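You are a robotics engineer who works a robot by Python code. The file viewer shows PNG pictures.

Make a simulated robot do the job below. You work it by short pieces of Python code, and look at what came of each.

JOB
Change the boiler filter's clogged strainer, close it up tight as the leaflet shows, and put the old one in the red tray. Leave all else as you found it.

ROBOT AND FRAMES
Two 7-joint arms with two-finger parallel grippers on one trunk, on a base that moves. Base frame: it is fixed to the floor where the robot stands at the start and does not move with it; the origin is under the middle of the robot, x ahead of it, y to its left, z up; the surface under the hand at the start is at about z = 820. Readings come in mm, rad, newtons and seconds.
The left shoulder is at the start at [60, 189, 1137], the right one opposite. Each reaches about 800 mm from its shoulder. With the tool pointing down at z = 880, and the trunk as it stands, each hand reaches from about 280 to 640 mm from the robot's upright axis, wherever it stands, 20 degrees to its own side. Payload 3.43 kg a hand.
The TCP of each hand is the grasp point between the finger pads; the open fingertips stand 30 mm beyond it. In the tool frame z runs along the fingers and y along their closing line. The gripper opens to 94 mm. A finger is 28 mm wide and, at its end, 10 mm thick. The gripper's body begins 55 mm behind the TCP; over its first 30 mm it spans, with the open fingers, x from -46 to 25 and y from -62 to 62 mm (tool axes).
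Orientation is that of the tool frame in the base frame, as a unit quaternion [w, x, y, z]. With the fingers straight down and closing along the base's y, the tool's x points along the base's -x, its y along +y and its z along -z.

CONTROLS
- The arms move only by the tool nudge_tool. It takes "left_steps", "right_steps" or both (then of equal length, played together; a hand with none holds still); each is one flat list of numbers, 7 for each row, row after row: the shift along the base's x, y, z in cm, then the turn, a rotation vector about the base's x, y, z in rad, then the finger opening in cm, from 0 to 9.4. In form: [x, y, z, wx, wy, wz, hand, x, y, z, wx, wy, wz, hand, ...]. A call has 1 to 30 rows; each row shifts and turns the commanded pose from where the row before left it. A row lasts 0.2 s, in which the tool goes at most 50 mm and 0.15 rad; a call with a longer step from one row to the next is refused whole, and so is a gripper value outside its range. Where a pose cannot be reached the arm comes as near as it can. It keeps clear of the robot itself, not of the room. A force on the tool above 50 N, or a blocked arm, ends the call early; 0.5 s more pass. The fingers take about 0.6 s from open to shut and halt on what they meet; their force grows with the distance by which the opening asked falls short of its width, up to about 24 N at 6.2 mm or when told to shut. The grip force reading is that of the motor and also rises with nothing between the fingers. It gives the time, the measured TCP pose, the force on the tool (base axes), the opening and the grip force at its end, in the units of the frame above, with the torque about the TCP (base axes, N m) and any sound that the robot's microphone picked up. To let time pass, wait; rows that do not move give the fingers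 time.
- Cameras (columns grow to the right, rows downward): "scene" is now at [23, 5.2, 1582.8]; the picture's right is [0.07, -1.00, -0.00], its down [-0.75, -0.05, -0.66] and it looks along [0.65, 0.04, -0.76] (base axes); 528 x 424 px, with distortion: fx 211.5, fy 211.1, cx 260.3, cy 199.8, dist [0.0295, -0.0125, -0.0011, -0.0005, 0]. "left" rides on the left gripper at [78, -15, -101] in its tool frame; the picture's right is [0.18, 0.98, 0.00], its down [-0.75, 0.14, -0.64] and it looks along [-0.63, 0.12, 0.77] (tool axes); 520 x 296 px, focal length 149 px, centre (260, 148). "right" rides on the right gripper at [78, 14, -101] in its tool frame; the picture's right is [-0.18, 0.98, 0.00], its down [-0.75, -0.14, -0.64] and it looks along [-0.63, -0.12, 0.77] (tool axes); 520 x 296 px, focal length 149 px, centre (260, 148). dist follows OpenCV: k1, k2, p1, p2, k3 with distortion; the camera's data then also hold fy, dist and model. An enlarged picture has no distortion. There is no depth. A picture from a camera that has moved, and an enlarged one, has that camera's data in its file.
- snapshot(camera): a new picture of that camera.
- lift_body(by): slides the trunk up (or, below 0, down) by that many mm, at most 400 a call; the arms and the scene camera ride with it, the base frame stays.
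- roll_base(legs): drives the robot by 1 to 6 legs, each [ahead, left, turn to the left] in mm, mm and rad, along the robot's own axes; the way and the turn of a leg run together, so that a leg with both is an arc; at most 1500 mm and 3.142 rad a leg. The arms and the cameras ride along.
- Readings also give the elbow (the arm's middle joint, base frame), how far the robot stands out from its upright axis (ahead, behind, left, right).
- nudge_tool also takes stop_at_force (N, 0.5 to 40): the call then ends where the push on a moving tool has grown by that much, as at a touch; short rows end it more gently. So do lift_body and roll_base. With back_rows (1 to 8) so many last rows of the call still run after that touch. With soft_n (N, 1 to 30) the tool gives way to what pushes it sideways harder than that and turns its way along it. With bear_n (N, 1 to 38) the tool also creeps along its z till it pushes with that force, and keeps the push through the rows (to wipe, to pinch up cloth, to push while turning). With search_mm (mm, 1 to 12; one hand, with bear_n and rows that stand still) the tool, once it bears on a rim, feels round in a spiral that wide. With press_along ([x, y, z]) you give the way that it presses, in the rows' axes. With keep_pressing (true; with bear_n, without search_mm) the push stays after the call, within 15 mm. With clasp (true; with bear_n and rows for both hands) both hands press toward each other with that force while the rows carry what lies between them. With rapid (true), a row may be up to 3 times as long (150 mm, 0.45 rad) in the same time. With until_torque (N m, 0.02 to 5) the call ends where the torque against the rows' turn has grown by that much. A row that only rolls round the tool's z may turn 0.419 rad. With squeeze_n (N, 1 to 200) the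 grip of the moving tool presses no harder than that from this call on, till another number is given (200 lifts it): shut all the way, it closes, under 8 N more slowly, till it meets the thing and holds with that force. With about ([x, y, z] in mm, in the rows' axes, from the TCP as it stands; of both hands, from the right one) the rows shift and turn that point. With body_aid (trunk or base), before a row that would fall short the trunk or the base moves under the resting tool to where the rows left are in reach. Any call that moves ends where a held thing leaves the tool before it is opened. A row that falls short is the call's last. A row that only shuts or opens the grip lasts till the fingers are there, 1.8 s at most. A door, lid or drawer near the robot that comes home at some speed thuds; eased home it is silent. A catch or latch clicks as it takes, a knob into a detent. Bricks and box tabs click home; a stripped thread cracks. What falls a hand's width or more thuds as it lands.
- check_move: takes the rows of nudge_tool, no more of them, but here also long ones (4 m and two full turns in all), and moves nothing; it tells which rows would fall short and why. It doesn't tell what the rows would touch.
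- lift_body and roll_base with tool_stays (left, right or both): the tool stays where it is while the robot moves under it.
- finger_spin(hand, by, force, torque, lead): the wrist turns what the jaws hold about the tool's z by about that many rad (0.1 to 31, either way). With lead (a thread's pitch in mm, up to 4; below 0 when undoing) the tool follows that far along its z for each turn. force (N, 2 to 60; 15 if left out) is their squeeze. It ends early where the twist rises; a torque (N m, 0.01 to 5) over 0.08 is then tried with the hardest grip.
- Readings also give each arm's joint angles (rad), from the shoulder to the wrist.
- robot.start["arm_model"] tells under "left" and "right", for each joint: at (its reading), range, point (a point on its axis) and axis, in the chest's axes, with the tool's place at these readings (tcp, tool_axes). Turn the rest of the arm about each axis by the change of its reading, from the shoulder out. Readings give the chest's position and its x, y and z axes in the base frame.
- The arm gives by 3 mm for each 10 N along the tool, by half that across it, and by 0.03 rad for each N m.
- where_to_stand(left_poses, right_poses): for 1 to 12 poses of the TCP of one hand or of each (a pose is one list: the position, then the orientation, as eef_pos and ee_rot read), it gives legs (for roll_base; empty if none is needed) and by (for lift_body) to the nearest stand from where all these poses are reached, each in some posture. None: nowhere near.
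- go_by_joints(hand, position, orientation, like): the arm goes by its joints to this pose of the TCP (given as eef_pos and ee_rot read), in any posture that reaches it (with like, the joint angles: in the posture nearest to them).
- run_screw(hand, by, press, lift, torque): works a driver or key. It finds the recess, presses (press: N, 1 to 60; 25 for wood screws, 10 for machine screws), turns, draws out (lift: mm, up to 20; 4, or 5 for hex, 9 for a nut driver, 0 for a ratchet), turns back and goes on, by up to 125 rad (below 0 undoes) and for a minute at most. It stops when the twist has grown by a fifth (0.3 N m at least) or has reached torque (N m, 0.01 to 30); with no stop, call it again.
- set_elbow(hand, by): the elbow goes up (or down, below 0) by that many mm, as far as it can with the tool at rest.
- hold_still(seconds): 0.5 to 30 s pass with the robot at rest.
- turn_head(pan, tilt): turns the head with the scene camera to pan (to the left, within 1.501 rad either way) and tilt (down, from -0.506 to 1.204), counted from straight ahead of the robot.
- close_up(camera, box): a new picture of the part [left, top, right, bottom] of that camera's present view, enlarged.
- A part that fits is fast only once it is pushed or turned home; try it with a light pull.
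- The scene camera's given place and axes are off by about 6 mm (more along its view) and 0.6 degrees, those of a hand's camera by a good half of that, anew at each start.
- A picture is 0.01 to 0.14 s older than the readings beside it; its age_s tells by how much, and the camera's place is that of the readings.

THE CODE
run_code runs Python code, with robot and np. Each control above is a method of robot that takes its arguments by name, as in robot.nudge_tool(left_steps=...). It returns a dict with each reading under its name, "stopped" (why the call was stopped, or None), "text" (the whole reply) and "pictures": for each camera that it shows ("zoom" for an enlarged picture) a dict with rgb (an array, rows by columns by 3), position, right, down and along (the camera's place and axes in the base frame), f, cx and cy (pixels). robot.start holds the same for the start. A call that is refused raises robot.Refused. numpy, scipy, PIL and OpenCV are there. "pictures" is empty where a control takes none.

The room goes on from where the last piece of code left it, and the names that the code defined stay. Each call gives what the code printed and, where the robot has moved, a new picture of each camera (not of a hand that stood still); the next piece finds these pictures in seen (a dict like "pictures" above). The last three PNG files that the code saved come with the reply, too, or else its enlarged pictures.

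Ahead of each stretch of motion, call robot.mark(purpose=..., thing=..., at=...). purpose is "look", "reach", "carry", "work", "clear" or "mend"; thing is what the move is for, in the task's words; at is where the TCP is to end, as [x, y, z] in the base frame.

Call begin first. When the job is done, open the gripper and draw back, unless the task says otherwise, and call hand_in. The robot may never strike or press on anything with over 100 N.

Request:
begin()

```text
The code runs in /workdir/runs/start0.
time_s: 0.0
left_eef_pos: [333.8, 104.4, 1122.2]
left_ee_rot: [0.0, 0.0, 1.0, -0.001]
left_ft_force: [-0.1, -0.1, -0.7]
left_moment: [0.01, -0.01, -0.03]
left_width: 94.1
left_grasp_force: 0.1
left_joint angles: [-0.3, 0.045, -0.028, 2.162, 0.002, 0.96, 0.3]
left_elbow: [103.8, 177.4, 1454.5]
right_eef_pos: [374.7, -175.1, 1053.6]
right_ee_rot: [-0.001, 0.0, 1.0, 0.0]
right_ft_force: [-0.2, 0.5, -0.2]
right_moment: [0.01, -0.01, -0.02]
right_width: 93.9
right_grasp_force: 0.1
right_joint angles: [-0.047, 0.086, 0.278, 2.016, 0.0, 0.763, 0.045]
right_elbow: [165.3, -182.2, 1430.1]
trunk travel left (down, up): [-709.0, 281.0]
robot x, y, heading: [1.2, 0.7, 0.003]
stands out: [421.0, 230.0, 271.0, 257.0]
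chest position: [0.1, -0.9, 1137.1]
chest axes: [[1.0, 0.0, -0.0009], [0.0, 1.0, 0.0001], [0.0009, -0.0001, 1.0]]
head pan, tilt: [0.066, 0.855]
at 0 s; pictures: scene, right, left
```

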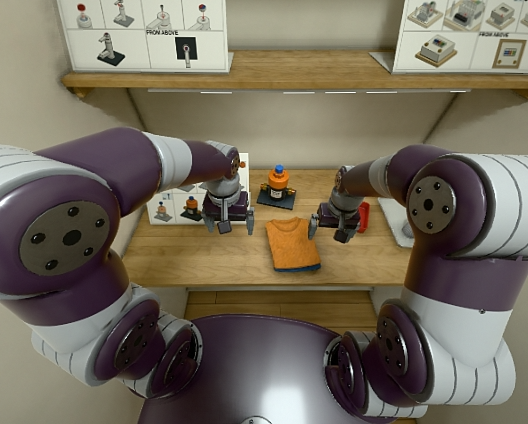

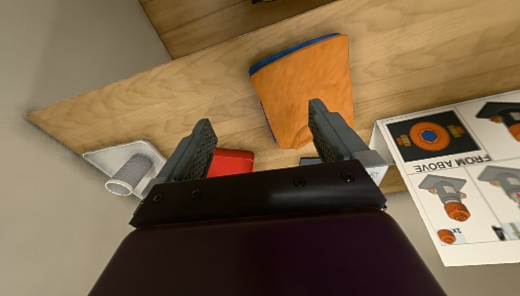

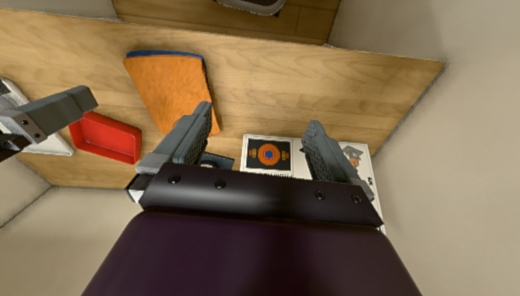

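```python
from PIL import Image
import json
def save(p,name):
    Image.fromarray(p['rgb']).save(name)
r=robot.close_up(camera='scene',box=[130,135,270,245]); save(r['pictures']['zoom'],'a.png')
r=robot.close_up(camera='scene',box=[235,150,325,222]); save(r['pictures']['zoom'],'b.png')
r=robot.close_up(camera='right',box=[360,85,520,275]); save(r['pictures']['zoom'],'c.png')
print(r.keys()); print({k:v for k,v in r['pictures']['zoom'].items() if k!='rgb'}, r['pictures']['zoom']['rgb'].shape)
print(robot.start['arm_model'])
```

```text
dict_keys(['stopped', 'text', '1.56 times; it has an f, cx and cy of its own', 'pictures'])
{'position': array([ 297.9, -159.5, 1154.8]), 'right': array([1.835e-01, 9.830e-01, 8.000e-04]), 'down': array([ 0.7544, -0.1412,  0.6409]), 'along': array([ 0.6302, -0.1171, -0.7676]), 'f': 232.7, 'cx': 114.9, 'cy': 98.1, 'age_s': 0.022} (296, 520, 3)
{'left': {'at': [-0.30072, 0.04468, -0.02705, 2.16229, 0.00087, 0.96011, 0.29985], 'range': [[-2.25147, 2.25147], [-0.31416, 2.70526], [-0.45379, 1.65806], [0.03491, 2.56563], [-2.86234, 2.86234], [-2.00713, 0.95993], [-3.00197, 3.00197]], 'point': [[59.1, 189.0, -99.6], [59.0, 189.0, 0.4], [65.6, 186.9, 159.0], [101.2, 175.9, 317.2], [188.0, 149.0, 296.2], [332.2, 104.3, 191.1], [332.4, 104.2, 121.1]], 'axis': [[-0.0009, 0.0001, 1.0], [0.2961, 0.9551, 0.0001], [0.2961, 0.9551, 0.0001], [0.2961, 0.9551, 0.0001], [-0.7839, 0.243, 0.5714], [0.2956, 0.9553, -0.0007], [-0.0023, 0.0014, 1.0]], 'slides': [False, False, False, False, False, False, False], 'tcp': [332.7, 104.0, -13.9], 'tool_axes': [[-1.0, 0.0002, -0.0023], [0.0002, 1.0, -0.0014], [0.0023, -0.0014, -1.0]]}, 'right': {'at': [-0.04625, 0.08604, 0.27681, 2.01603, 0.0, 0.76288, 0.04608], 'range': [[-2.25147, 2.25147], [-0.31416, 2.70526], [-0.45379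, 1.65806], [0.03491, 2.56563], [-2.86234, 2.86234], [-2.00713, 0.95993], [-3.00197, 3.00197]], 'point': [[59.1, -188.7, -99.5], [59.0, -188.7, 0.5], [72.5, -188.0, 158.7], [161.0, -183.9, 294.9], [245.9, -180.0, 256.3], [372.9, -174.1, 123.5], [373.0, -174.1, 53.5]], 'axis': [[0.0009, -0.0001, -1.0], [-0.0463, 0.9989, -0.0002], [-0.0463, 0.9989, -0.0002], [-0.0463, 0.9989, -0.0002], [0.6908, 0.0319, -0.7224], [-0.0463, 0.9989, -0.0002], [0.0008, -0.0001, -1.0]], 'slides': [False, False, False, False, False, False, False], 'tcp': [373.1, -174.1, -81.5], 'tool_axes': [[-1.0, -0.0001, -0.0008], [-0.0001, 1.0, -0.0001], [0.0008, -0.0001, -1.0]]}}
at 0 s; pictures: a.png, b.png, c.png
```

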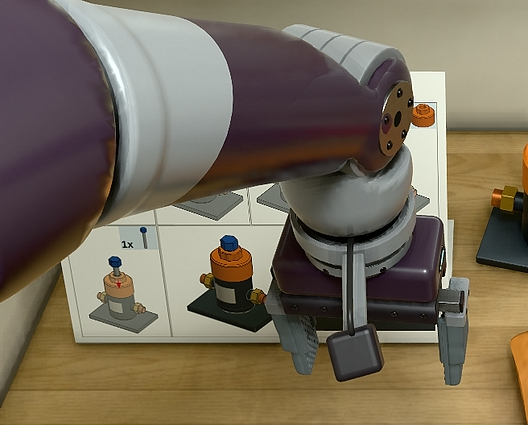

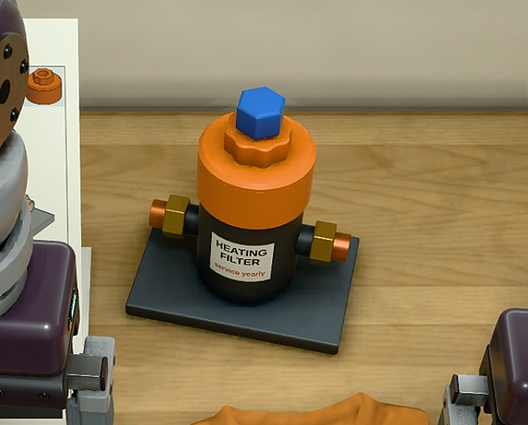

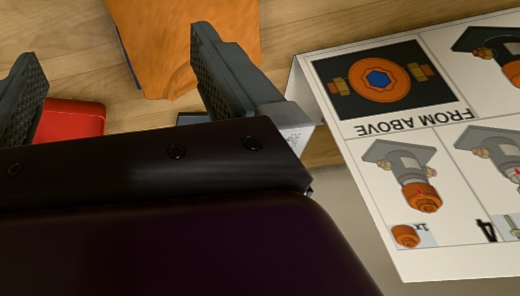

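```python
r=robot.close_up(camera='right',box=[410,90,520,275]); Image.fromarray(r['pictures']['zoom']['rgb']).rotate(180).resize((1040,592),Image.LANCZOS).save('a.png')
r=robot.close_up(camera='right',box=[60,110,200,210]); save(r['pictures']['zoom'],'b.png')
r=robot.close_up(camera='scene',box=[50,0,260,100]); save(r['pictures']['zoom'],'c.png')
```

```text
at 0 s; pictures: a.png, b.png, c.png
```

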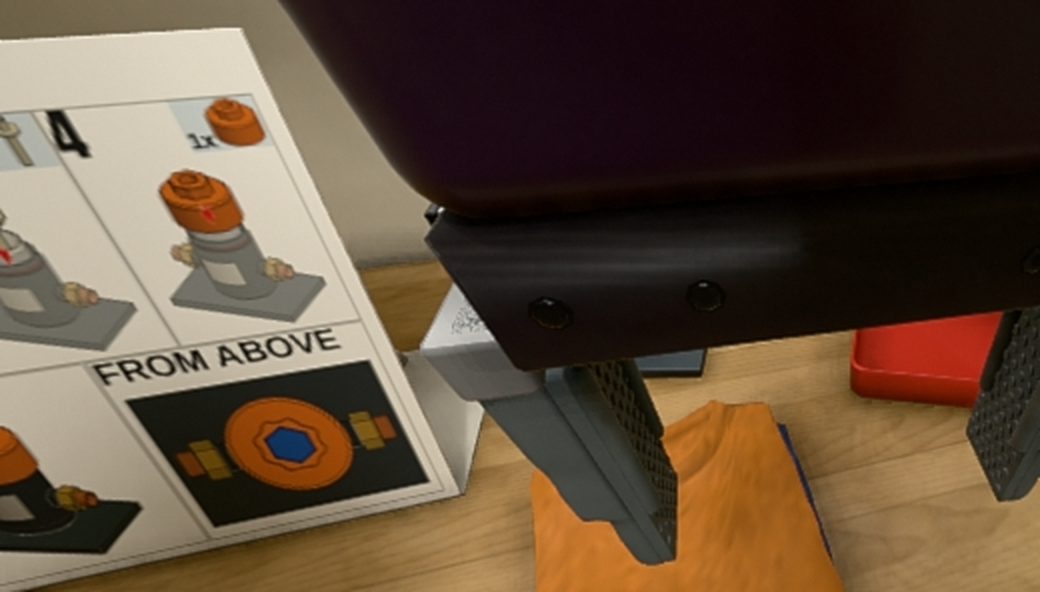

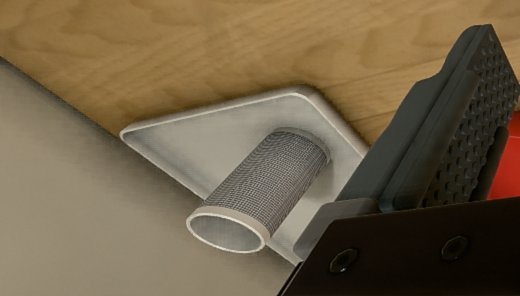

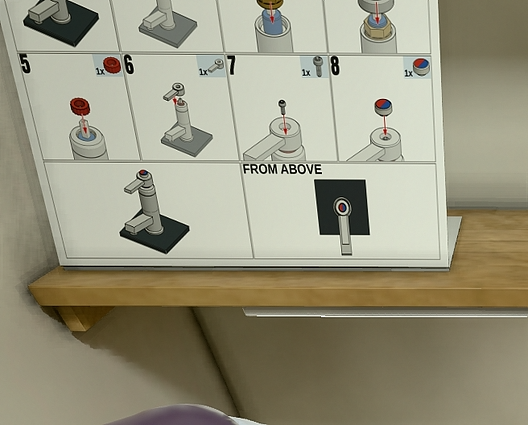

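```python
import cv2
from scipy.spatial.transform import Rotation as R
np.set_printoptions(precision=3,suppress=True,linewidth=160)
def ray(p,u,v):
    if 'dist' in p and p['dist'] is not None:
        K=np.array([[p['f'],0,p['cx']],[0,p.get('fy',p['f']),p['cy']],[0,0,1.]])
        x,y=cv2.undistortPoints(np.array([[[u,v]]],float),K,np.array(p['dist'],float))[0,0]
    else:
        x=(u-p['cx'])/p['f']; y=(v-p['cy'])/p['f']
    d=np.array(p['along'])+x*np.array(p['right'])+y*np.array(p['down'])
    return np.array(p['position'],float),d/np.linalg.norm(d)
def onz(p,u,v,z):
    o,d=ray(p,u,v); return o+d*(z-o[2])/d[2]
def proj(p,X):
    q=np.array(X,float)-p['position']
    x,y,z=q@p['right'],q@p['down'],q@p['along']
    if 'dist' in p and p['dist'] is not None:
        K=np.array([[p['f'],0,p['cx']],[0,p.get('fy',p['f']),p['cy']],[0,0,1.]])
        return cv2.projectPoints(np.array([[x,y,z]]),np.zeros(3),np.zeros(3),K,np.array(p['dist'],float))[0][0,0]
    return np.array([p['cx']+p['f']*x/z,p['cy']+p['f']*y/z])
def tri(*rs):
    A=np.zeros((3,3));b=np.zeros(3)
    for o,d in rs:
        M=np.eye(3)-np.outer(d,d);A+=M;b+=M@o
    X=np.linalg.solve(A,b)
    return X,[float(np.linalg.norm(np.cross(X-o,d))) for o,d in rs]
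def zoom(cam,box,name=None,scale=1,rot=0):
    p=robot.close_up(camera=cam,box=list(box))['pictures']['zoom']
    if name:
        im=Image.fromarray(p['rgb'])
        if rot: im=im.rotate(rot)
        if scale!=1: im=im.resize((int(im.width*scale),int(im.height*scale)),Image.LANCZOS)
        im.save(name)
    return p
S0=robot.start['pictures']
print({k:v for k,v in S0['scene'].items() if k!='rgb'})
Z1=zoom('scene',[242,155,312,215],'a.png',2)
Z2=zoom('scene',[340,180,430,255],'b.png',2)
Z3=zoom('left',[230,120,400,210],'c.png',2,180)
for n,uv in dict(plate=(277,200),tray=(362,215),white=(400,225),shirt=(293,245),leaf1=(149,223),leaf2=(247,223),edge=(260,286)).items(): print(n,onz(S0['scene'],*uv,820))
```

```text
{'position': array([  23. ,    5.2, 1582.8]), 'right': array([ 0.066, -0.998, -0.   ]), 'down': array([-0.753, -0.05 , -0.655]), 'along': array([ 0.654,  0.043, -0.755]), 'f': 211.5, 'cx': 260.3, 'cy': 199.8, 'fy': 211.1, 'dist': array([ 0.029, -0.013, -0.001, -0.001,  0.   ]), 'model': 'radial', 'age_s': 0.017}
plate [687.671 -30.454 820.   ]
tray [ 623.445 -410.542  820.   ]
white [ 579.639 -558.215  820.   ]
shirt [451.617 -98.086 820.   ]
leaf1 [518.551 520.937 820.   ]
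leaf2 [545.975  98.102 820.   ]
edge [282.224  23.529 820.   ]
at 0 s; pictures: a.png, b.png, c.png
```

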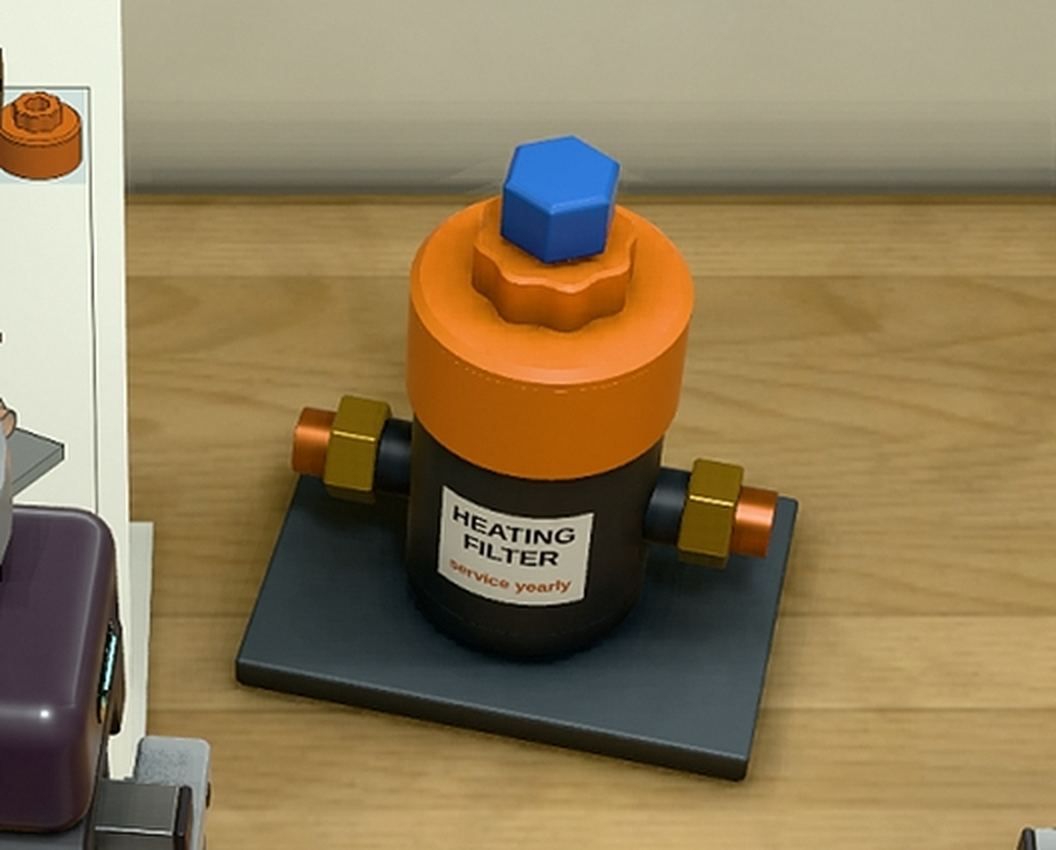

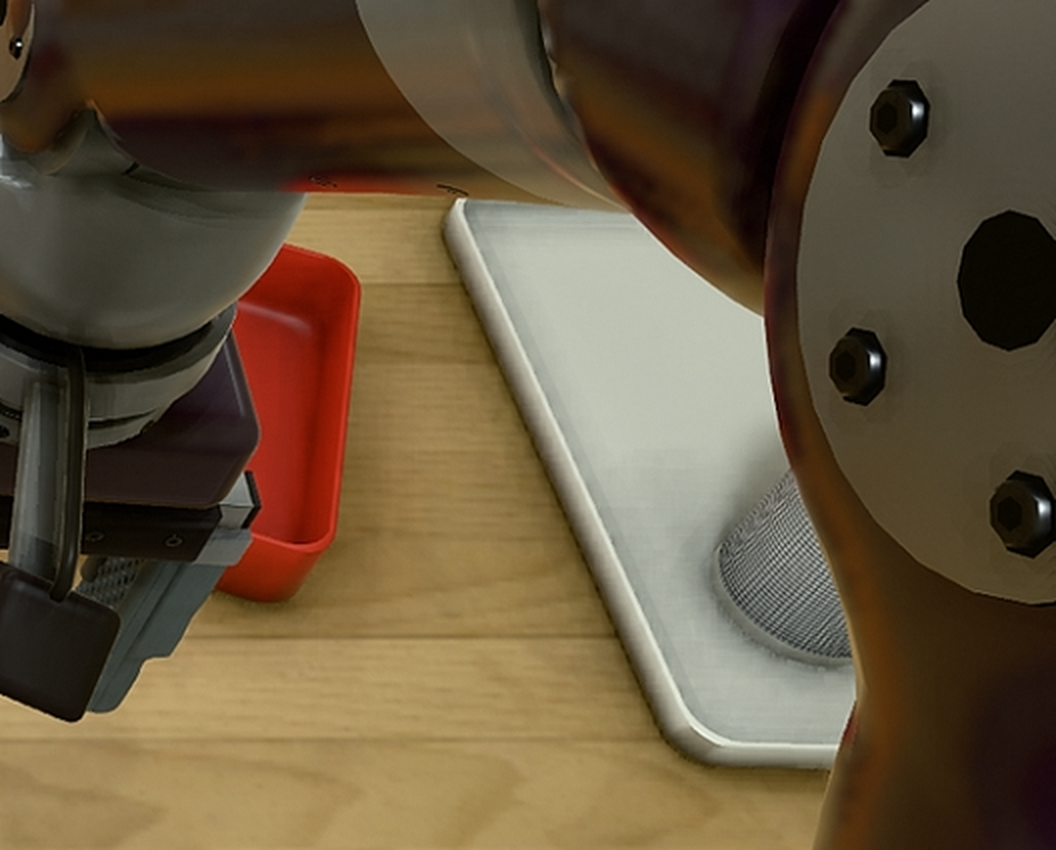

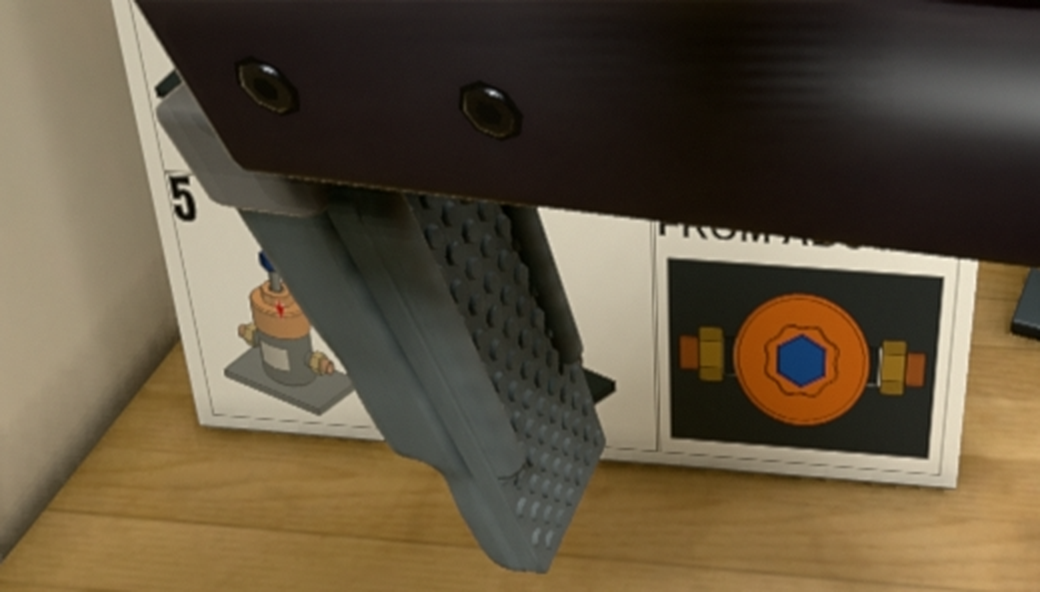

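```python
s=S0['scene']
Za=zoom('scene',[220,30,400,180],'a.png',2)
Zb=zoom('scene',[100,150,280,310],'b.png',2)
Zc=zoom('scene',[170,260,400,400],'c.png',2)
print('back edge',onz(Z1,800/2,196/2,820),onz(Z1,200/2,196/2,820))
for uv in [(238,684),(743,780)]: print('plate bottom',onz(Z1,uv[0]/2,uv[1]/2,820))
```

```text
back edge [ 920.196 -132.165  820.   ] [904.9    99.198 820.   ]
plate bottom [660.452  65.396 820.   ]
plate bottom [ 630.811 -100.857  820.   ]
at 0 s; pictures: a.png, b.png, c.png
```

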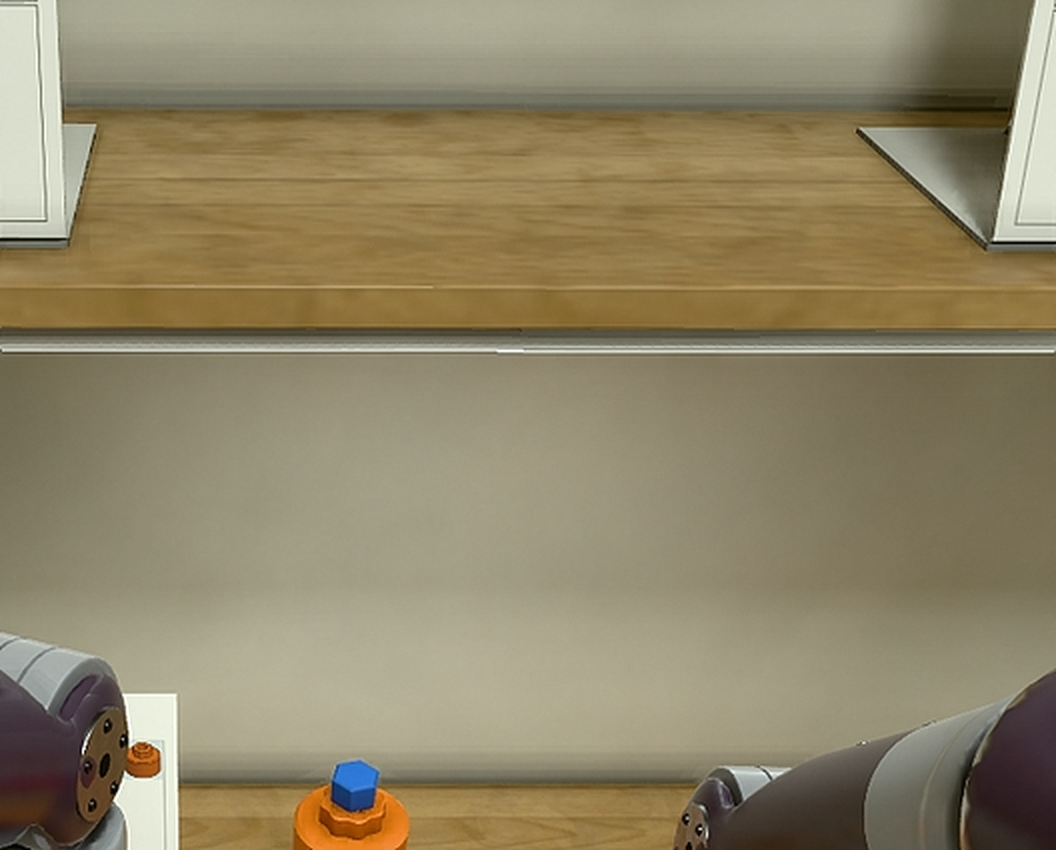

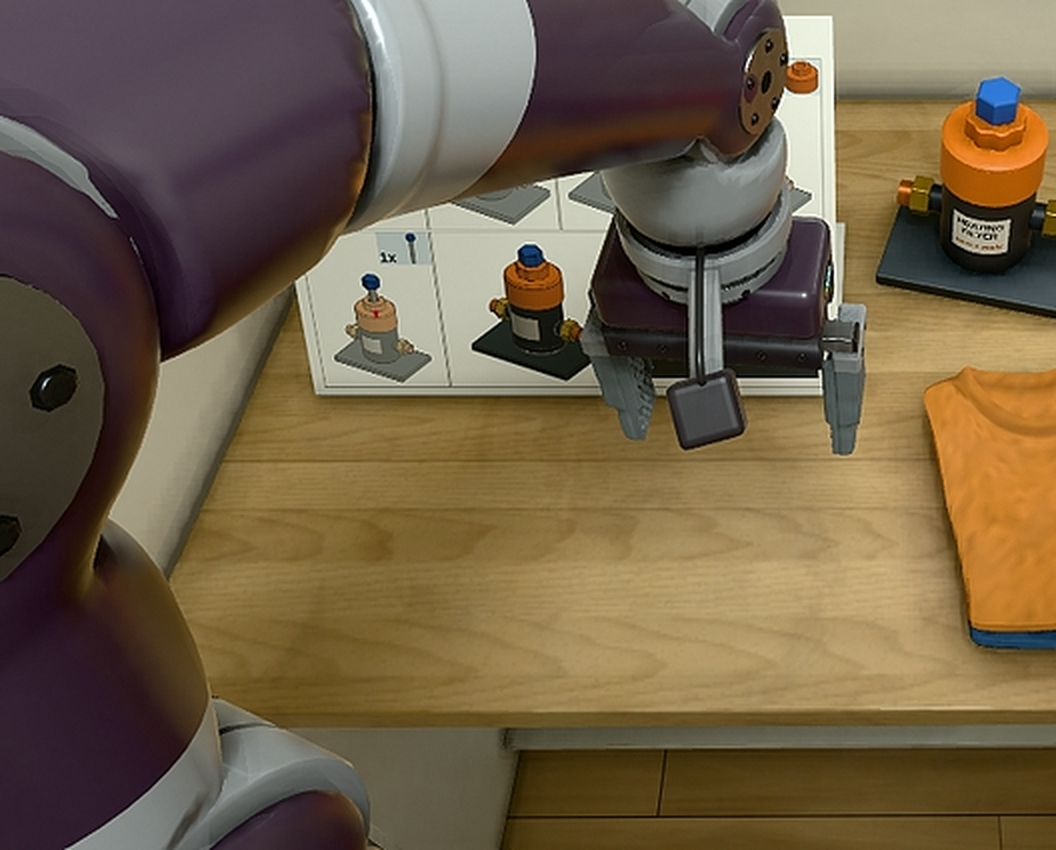

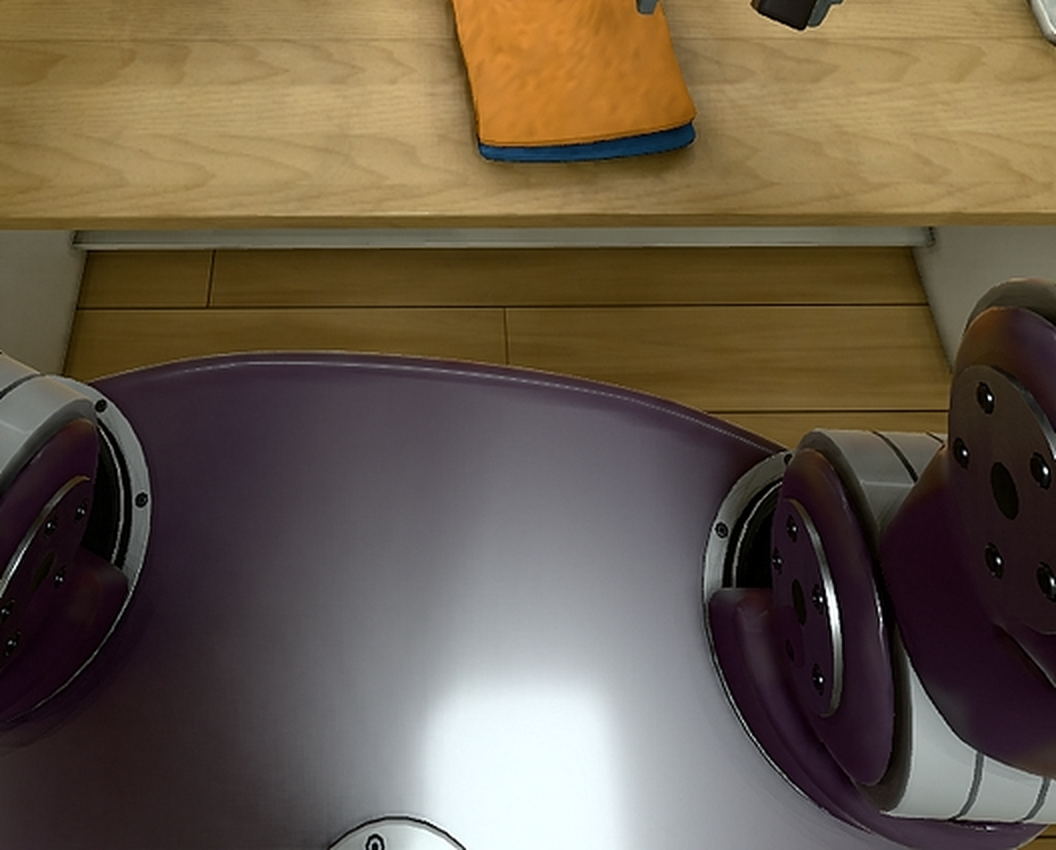

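```python
def onx(p,u,v,x):
    o,d=ray(p,u,v); return o+d*(x-o[0])/d[0]
b=onx(Za,150,54,912); print('shelf back',b)
f=onz(Za,150,143,b[2]); print('shelf front',f); print('front low',onx(Za,150,164,f[0]), onx(Za,150,176,f[0]+30))
print('edge',onz(Zc,50,107,820),onz(Zc,500,106,820))
print('left wall',onz(Zb,170/2,580/2,820),onz(Zb,290/2,310/2,820))
# filter axis
for uv in [(302,478),(797,503),(238,660),(745,757)]: print('plate top',onz(Z1,uv[0]/2,uv[1]/2,832))
c=np.mean([onz(Z1,uv[0]/2,uv[1]/2,832) for uv in [(797,503),(238,660)]],0);print(c)
print('hex top',onx(Z1,562/2,172/2,c[0]),'cap top',onx(Z1,552/2,285/2,c[0]))
print('strainer', onz(Z2,810/2,575/2,824))
Q=[0,0,1,0]
print(robot.where_to_stand(right_poses=[[700,-30,960]+Q,[700,-30,1160]+Q,[540,-600,900]+Q,[620,-350,900]+Q])['text'])
print(robot.where_to_stand(right_poses=[[700,-30,960]+Q,[700,-30,1160]+Q,[540,-600,900]+Q,[620,-350,900]+Q],left_poses=[[700,-30,1000]+Q,[700,-30,1160]+Q])['text'])
```

```text
shelf back [ 912.      30.567 1361.791]
shelf front [ 631.45    20.22  1361.791]
front low [ 631.45    19.596 1343.198] [ 661.45    19.916 1319.795]
edge [275.674 264.787 820.   ] [ 322.947 -425.546  820.   ]
left wall [348.409 552.301 820.   ] [596.998 570.178 820.   ]
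plate top [745.13   49.512 832.   ]
plate top [ 744.465 -121.739  832.   ]
plate top [660.717  65.252 832.   ]
plate top [ 630.7   -100.133  832.   ]
[702.591 -28.243 832.   ]
hex top [ 702.591  -28.951 1010.202] cap top [702.591 -28.939 965.759]
strainer [ 549.325 -586.425  824.   ]
legs: [[225.0, -75.0, 0.0], [0.0, 0.0, 0.262]]
by: 100.0
legs: [[225.0, -75.0, 0.0]]
by: 200.0
at 0 s; pictures: scene
```

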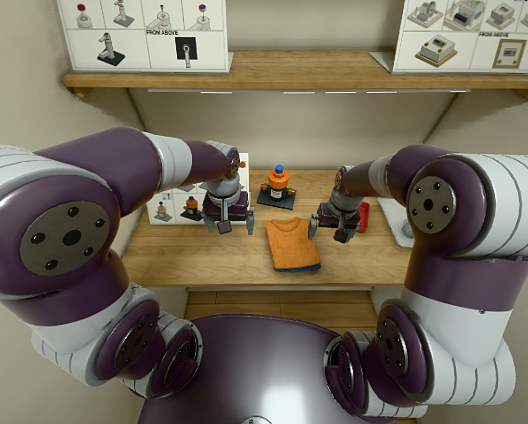

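```python
Zd=zoom('scene',[50,0,260,100])
a=onz(Zb,316/2,395/2,820); b_=onz(Zb,835/2,397/2,820); print(a,b_,np.linalg.norm(a-b_))
for z in (1300,1362,1400):
    a=onz(Zd,59,267,z); b_=onz(Zd,449,268,z); print(z,a,b_,np.linalg.norm(a-b_), 'shelf left',onz(Zd,28,288,z))
AM=robot.start['arm_model']
def fk(hand,q,chest=None,axes=None):
    m=AM[hand]; Rm=np.eye(3); t=np.zeros(3); pts=[]
    for i in range(7):
        p=np.array(m['point'][i]); ax=np.array(m['axis'][i]); ax=ax/np.linalg.norm(ax)
        pts.append(Rm@p+t)
        Ri=R.from_rotvec(ax*(q[i]-m['at'][i])).as_matrix()
        t=Rm@(p-Ri@p)+t; Rm=Rm@Ri
    pts.append(Rm@np.array(m['tcp'])+t)
    Rt=Rm@np.array(m['tool_axes']).T
    pts=np.array(pts)
    if chest is not None:
        A=np.array(axes).T if axes is not None else np.eye(3)
        pts=pts@A.T+np.array(chest); Rt=A@Rt
    return pts,Rt
print({k:v for k,v in robot.start.items() if k not in('pictures','arm_model','text')})
Ze=zoom('scene',[320,140,420,230],'a.png',2)
Zf=zoom('scene',[370,0,528,130],'b.png',2)
Zg=zoom('left',[0,60,200,190],'c.png',2,180)
```

```text
[512.035 511.953 820.   ] [538.028  89.72  820.   ] 423.0322631778126
1300 [ 833.859  734.595 1300.   ] [ 866.713  175.025 1300.   ] 560.5342266451328 shelf left [ 756.906  727.076 1300.   ]
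1362 [ 656.09   574.686 1362.   ] [ 681.741  137.793 1362.   ] 437.64482759280514 shelf left [ 596.007  568.814 1362.   ]
1400 [ 547.134  476.676 1400.   ] [ 568.37   114.974 1400.   ] 362.3255184962173 shelf left [ 497.392  471.816 1400.   ]
{'stopped': None, 'time_s': 0.0, 'left_eef_pos': [333.8, 104.4, 1122.2], 'left_ee_rot': [0.0, 0.0, 1.0, -0.001], 'left_ft_force': [-0.1, -0.1, -0.7], 'left_moment': [0.01, -0.01, -0.03], 'left_width': 94.1, 'left_grasp_force': 0.1, 'left_joint angles': [-0.3, 0.045, -0.028, 2.162, 0.002, 0.96, 0.3], 'left_elbow': [103.8, 177.4, 1454.5], 'right_eef_pos': [374.7, -175.1, 1053.6], 'right_ee_rot': [-0.001, 0.0, 1.0, 0.0], 'right_ft_force': [-0.2, 0.5, -0.2], 'right_moment': [0.01, -0.01, -0.02], 'right_width': 93.9, 'right_grasp_force': 0.1, 'right_joint angles': [-0.047, 0.086, 0.278, 2.016, 0.0, 0.763, 0.045], 'right_elbow': [165.3, -182.2, 1430.1], 'trunk travel left (down, up)': [-709.0, 281.0], 'robot x, y, heading': [1.2, 0.7, 0.003], 'stands out': [421.0, 230.0, 271.0, 257.0], 'chest position': [0.1, -0.9, 1137.1], 'chest axes': [[1.0, 0.0, -0.0009], [0.0, 1.0, 0.0001], [0.0009, -0.0001, 1.0]], 'head pan, tilt': [0.066, 0.855]}
at 0 s; pictures: a.png, b.png, c.png
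```

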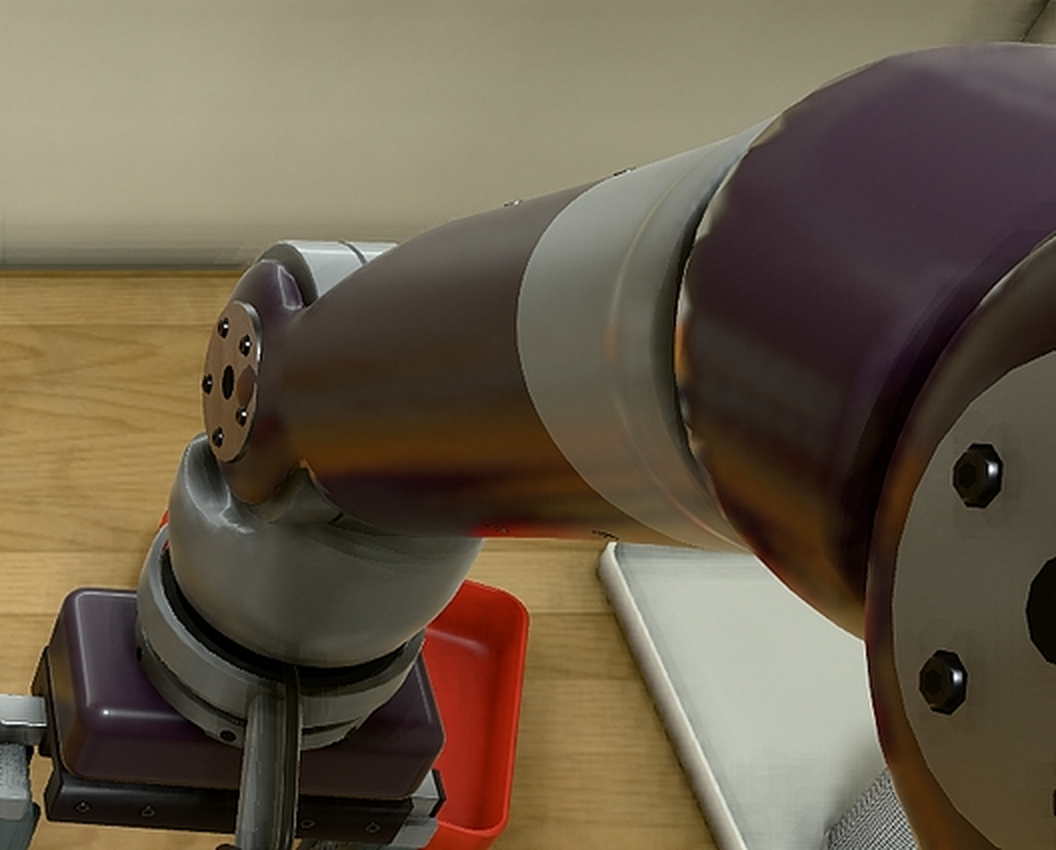

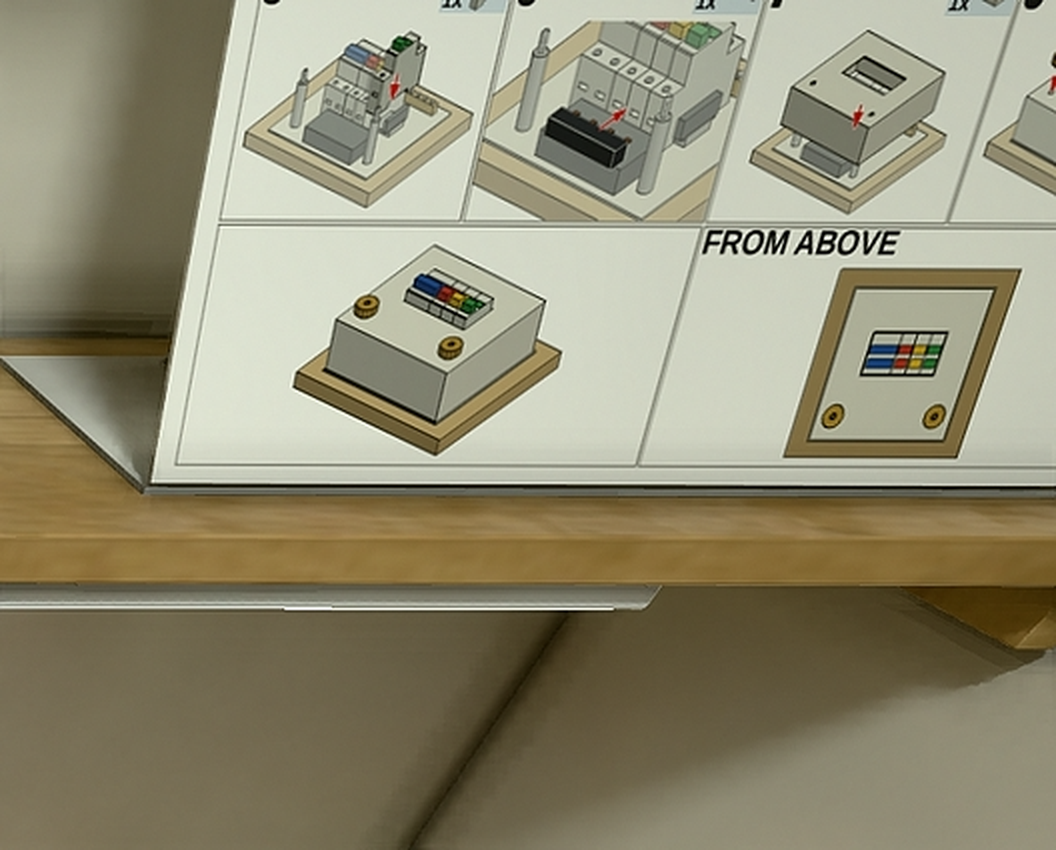

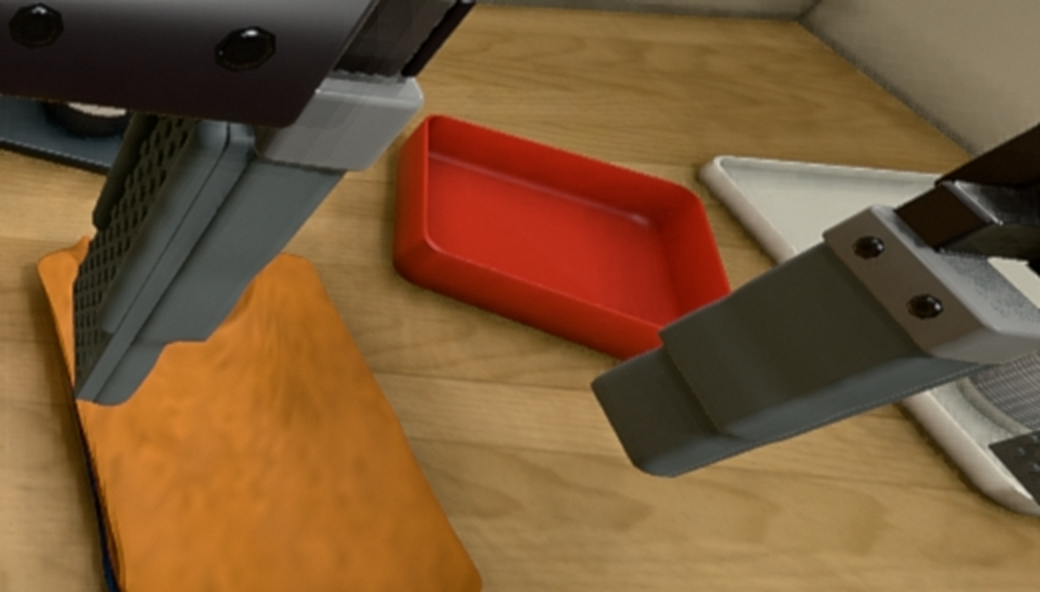

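```python
ST=dict(robot.start)
def upd(r):
    for k,v in r.items():
        if k not in ('pictures','text'): ST[k]=v
    return r
def pos(h): return np.array(ST[h+'_eef_pos'],float)
def rot(h):
    w,x,y,z=ST[h+'_ee_rot']; return R.from_quat([x,y,z,w])
def q4(Rr):
    x,y,z,w=Rr.as_quat(); return [float(w),float(x),float(y),float(z)]
DOWN=R.from_quat([0,1,0,0])
def ori(yaw=0,tilt=0,roll=0):
    return R.from_rotvec([0,0,yaw])*R.from_rotvec([0,-tilt,0])*R.from_rotvec([0,0,roll])*DOWN
def show(r=None,hs=('left','right')):
    if r is not None: print('stopped:',r.get('stopped'))
    for h in hs:
        print(h,'pos',pos(h),'z-axis',rot(h).apply([0,0,1]),'y-axis',rot(h).apply([0,1,0]),'w',ST[h+'_width'],'gf',ST[h+'_grasp_force'],'F',ST[h+'_ft_force'],'M',ST[h+'_moment'],'\n   q',ST[h+'_joint angles'],'elbow',ST[h+'_elbow'])
    print('chest',ST['chest position'],'base',ST['robot x, y, heading'],'t',ST['time_s'])
from scipy.interpolate import PchipInterpolator
from scipy.spatial.transform import Slerp
def path(h,wps,w0=None,vmax=35,amax=0.11,n=None,smooth=True):
    """wps: list of (pos,Rot,width_mm); returns rows"""
    P=[pos(h)]+[np.array(w[0],float) for w in wps]
    Rs=[rot(h)]+[w[1] for w in wps]
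    W=[ST[h+'_width'] if w0 is None else w0]+[w[2] for w in wps]
    W=[min(94,max(0,w)) for w in W]
    L=[max(np.linalg.norm(P[i+1]-P[i])/vmax,(Rs[i+1]*Rs[i].inv()).magnitude()/amax,0.3) for i in range(len(wps))]
    T=np.concatenate([[0],np.cumsum(L)])
    if n is None: n=int(np.ceil(T[-1]*1.25))+1
    s=np.linspace(0,1,n+1); e=0.5*s+0.5*(3*s*s-2*s**3); t=np.clip(e*T[-1],0,T[-1])
    pp=PchipInterpolator(T,np.array(P))(t) if (smooth and len(P)>2) else np.stack([np.interp(t,T,np.array(P)[:,k]) for k in range(3)],1)
    rr=Slerp(T,R.concatenate(Rs))(t); ww=np.interp(t,T,W)
    rows=[]
    for i in range(n):
        rows.append(list((pp[i+1]-pp[i])/10)+list((rr[i+1]*rr[i].inv()).as_rotvec())+[ww[i+1]/10])
    return np.array(rows)
def flat(rows): return [round(float(v),5) for v in np.array(rows).ravel()]
def run(h,rows,**kw):
    r=upd(robot.nudge_tool(**{h+'_steps':flat(rows)},**kw)); return r
def chk(h,rows):
    r=robot.check_move(**{h+'_steps':flat(rows)}); print(r['text']); return r
rows=path('left',[([440,215,1100],ori(0.07,0.9),94)])
print(len(rows)); r=chk('left',rows); print(r.keys())
zoom('left',[190,0,320,60],'a.png',2,180);
```

```text
12
left hand would fall short: row 10 (row 10: joint 2 at its end (1 is at the shoulder); short by 12.0 mm and 0.07 rad; another posture of the arm reaches the last pose; with body_aid the robot looks for a place from which the rows are in reach)
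dict_keys(['stopped', 'text', 'left hand would fall short', 'pictures'])
at 0 s; pictures: scene, a.png
```

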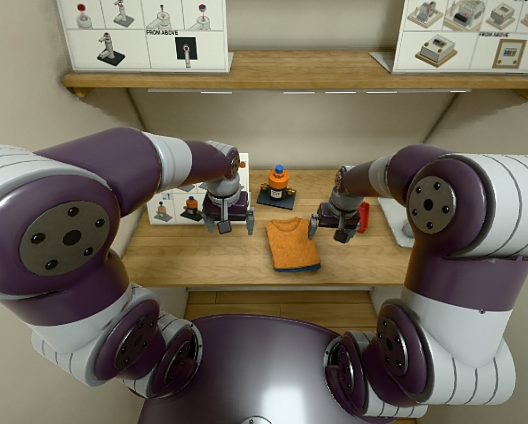

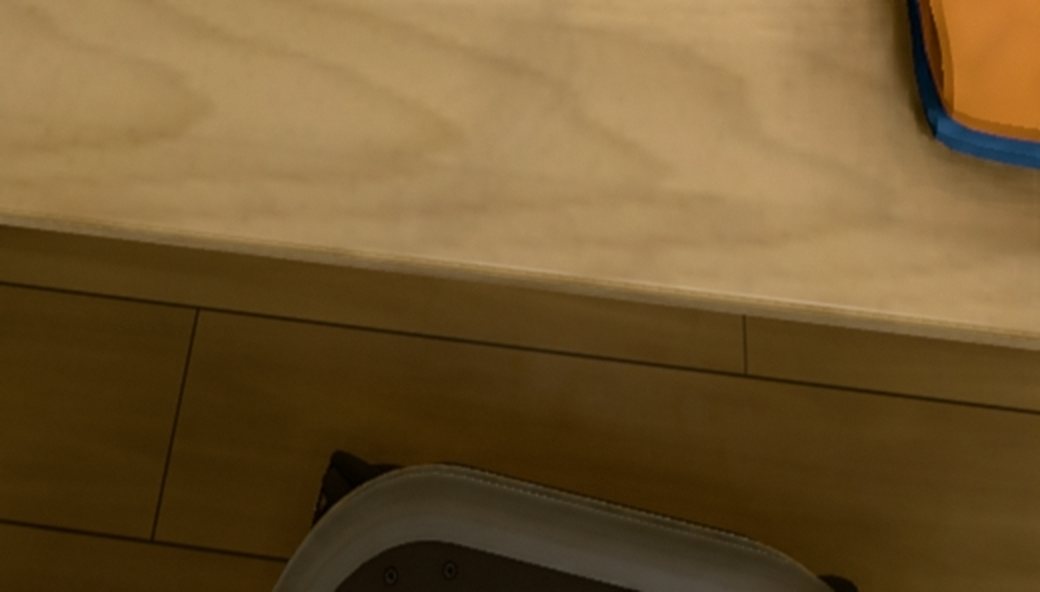

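```python
o,d=ray(Zb,832/2,16/2); print('leaflet top',o+d*(95-o[1])/d[1])
tg=[475,215,1115]
rows=path('left',[(tg,ori(0.07,0.8),94)])
r=chk('left',rows)
if 'short' not in r['text'] or 'no row' in r['text'].lower():
    robot.mark(purpose='look',thing='leaflet',at=tg)
    r=run('left',rows); show(r)
```

```text
leaflet top [ 679.407   95.    1092.05 ]
every row is in reach
stopped: None
left pos [ 473.7  215.3 1113.2] z-axis [ 0.717  0.053 -0.695] y-axis [-0.072  0.997  0.002] w 94.1 gf 0.0 F [0.3, 0.0, -0.3] M [-0.03, 0.02, -0.01] 
   q [0.059, -0.33, 0.761, 1.894, -0.627, 0.019, 0.635] elbow [105.6, 189.1, 1415.0]
right pos [ 374.7 -175.1 1053.9] z-axis [-0.002  0.    -1.   ] y-axis [0. 1. 0.] w 93.9 gf 0.1 F [-0.5, 0.5, -0.4] M [0.04, 0.01, 0.0] 
   q [-0.045, 0.086, 0.276, 2.016, 0.0, 0.764, 0.045] elbow [165.3, -182.2, 1430.1]
chest [0.1, -0.6, 1137.1] base [1.2, 0.7, 0.003] t 3.3
at 3 s; pictures: scene, left
```

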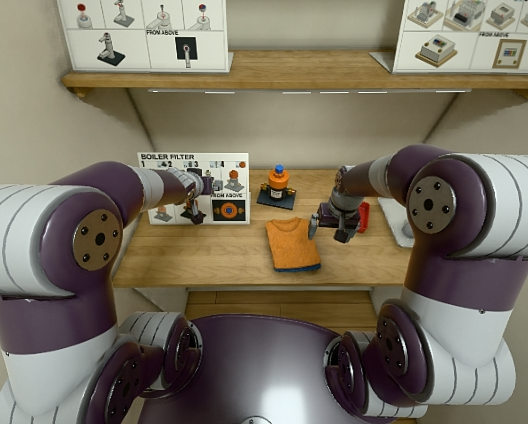

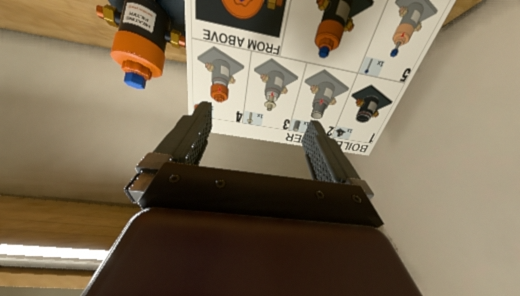

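```python
L1=seen['left']
zoom('left',[290,55,410,150],'a.png',2.4,180)
zoom('left',[190,40,310,135],'b.png',2.4,180)
zoom('left',[300,0,450,85],'c.png',2.4,180);
```

```text
at 3 s; pictures: a.png, b.png, c.png
```

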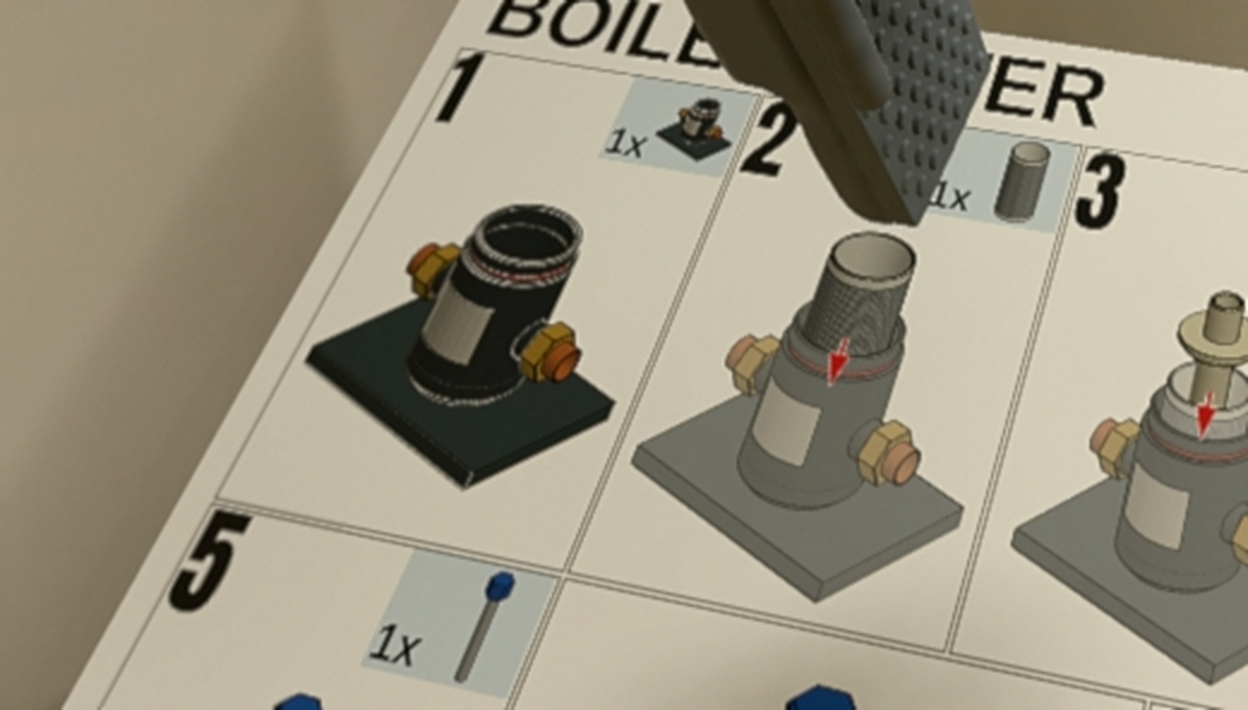

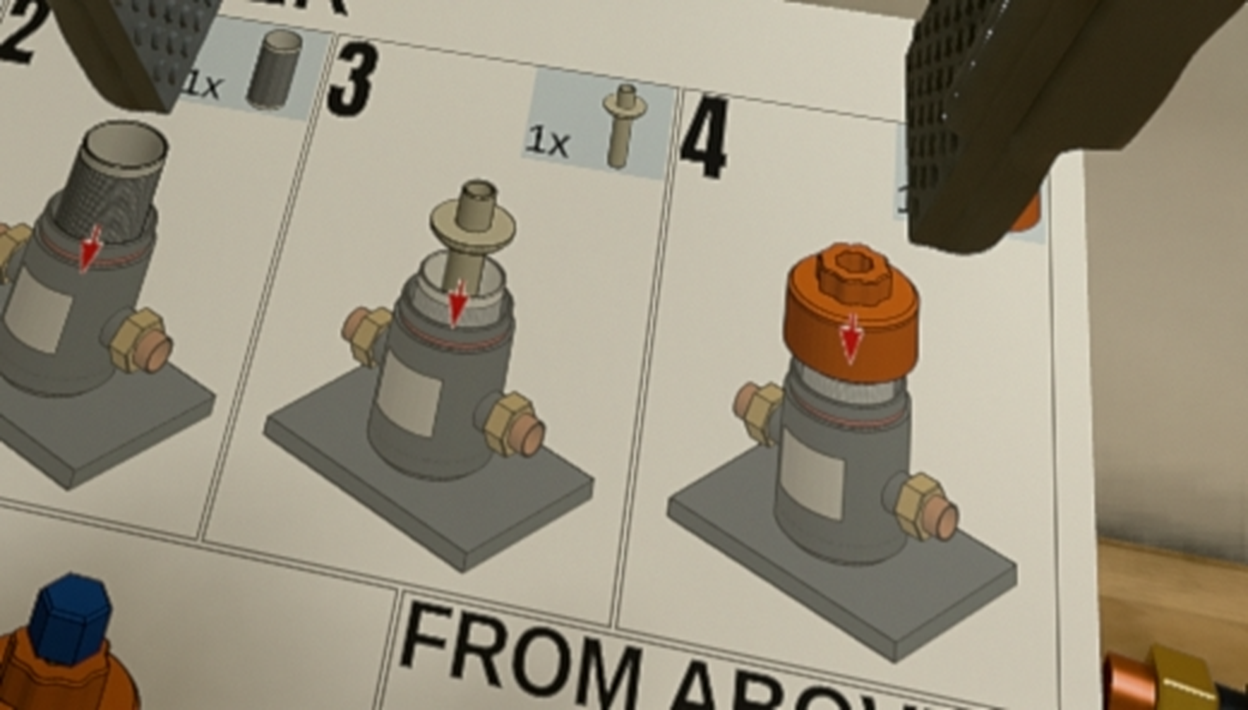

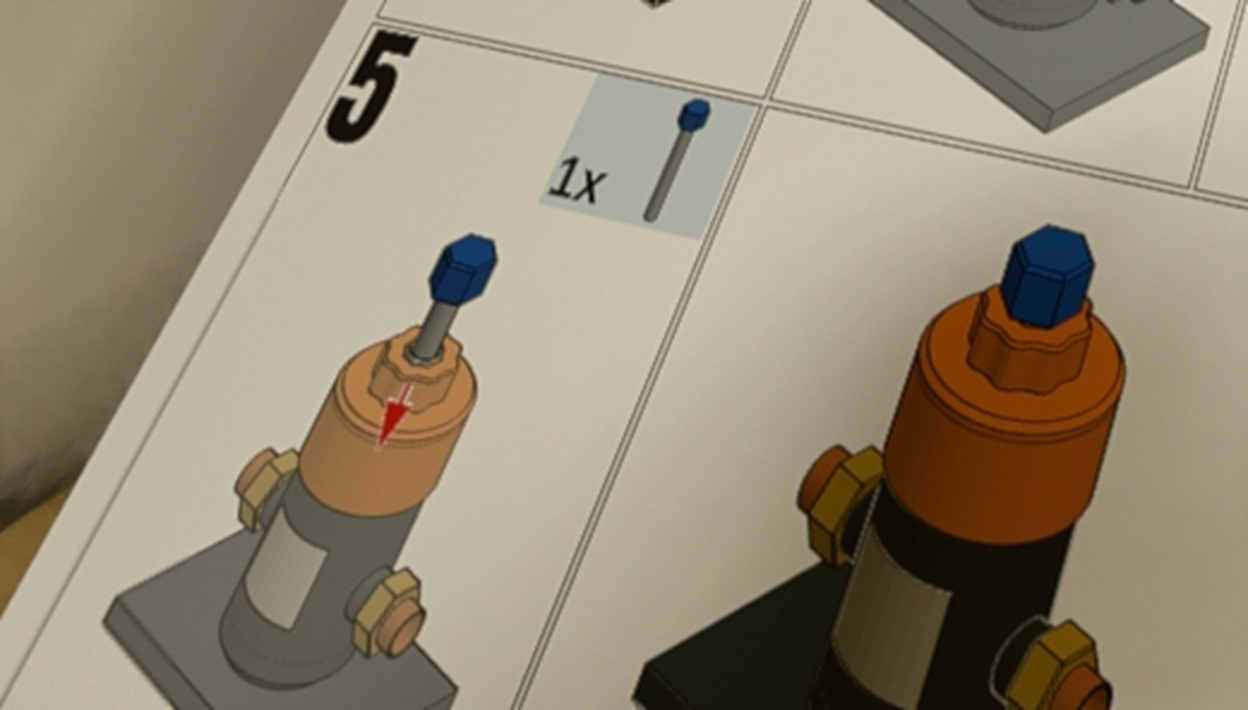

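```python
ZL1=zoom('left',[60,0,220,92],'a.png',2.4,180)
zoom('left',[235,80,315,135],'b.png',2.4,180)
zoom('scene',[135,145,215,209],'c.png',2);
```

```text
at 3 s; pictures: a.png, b.png, c.png
```

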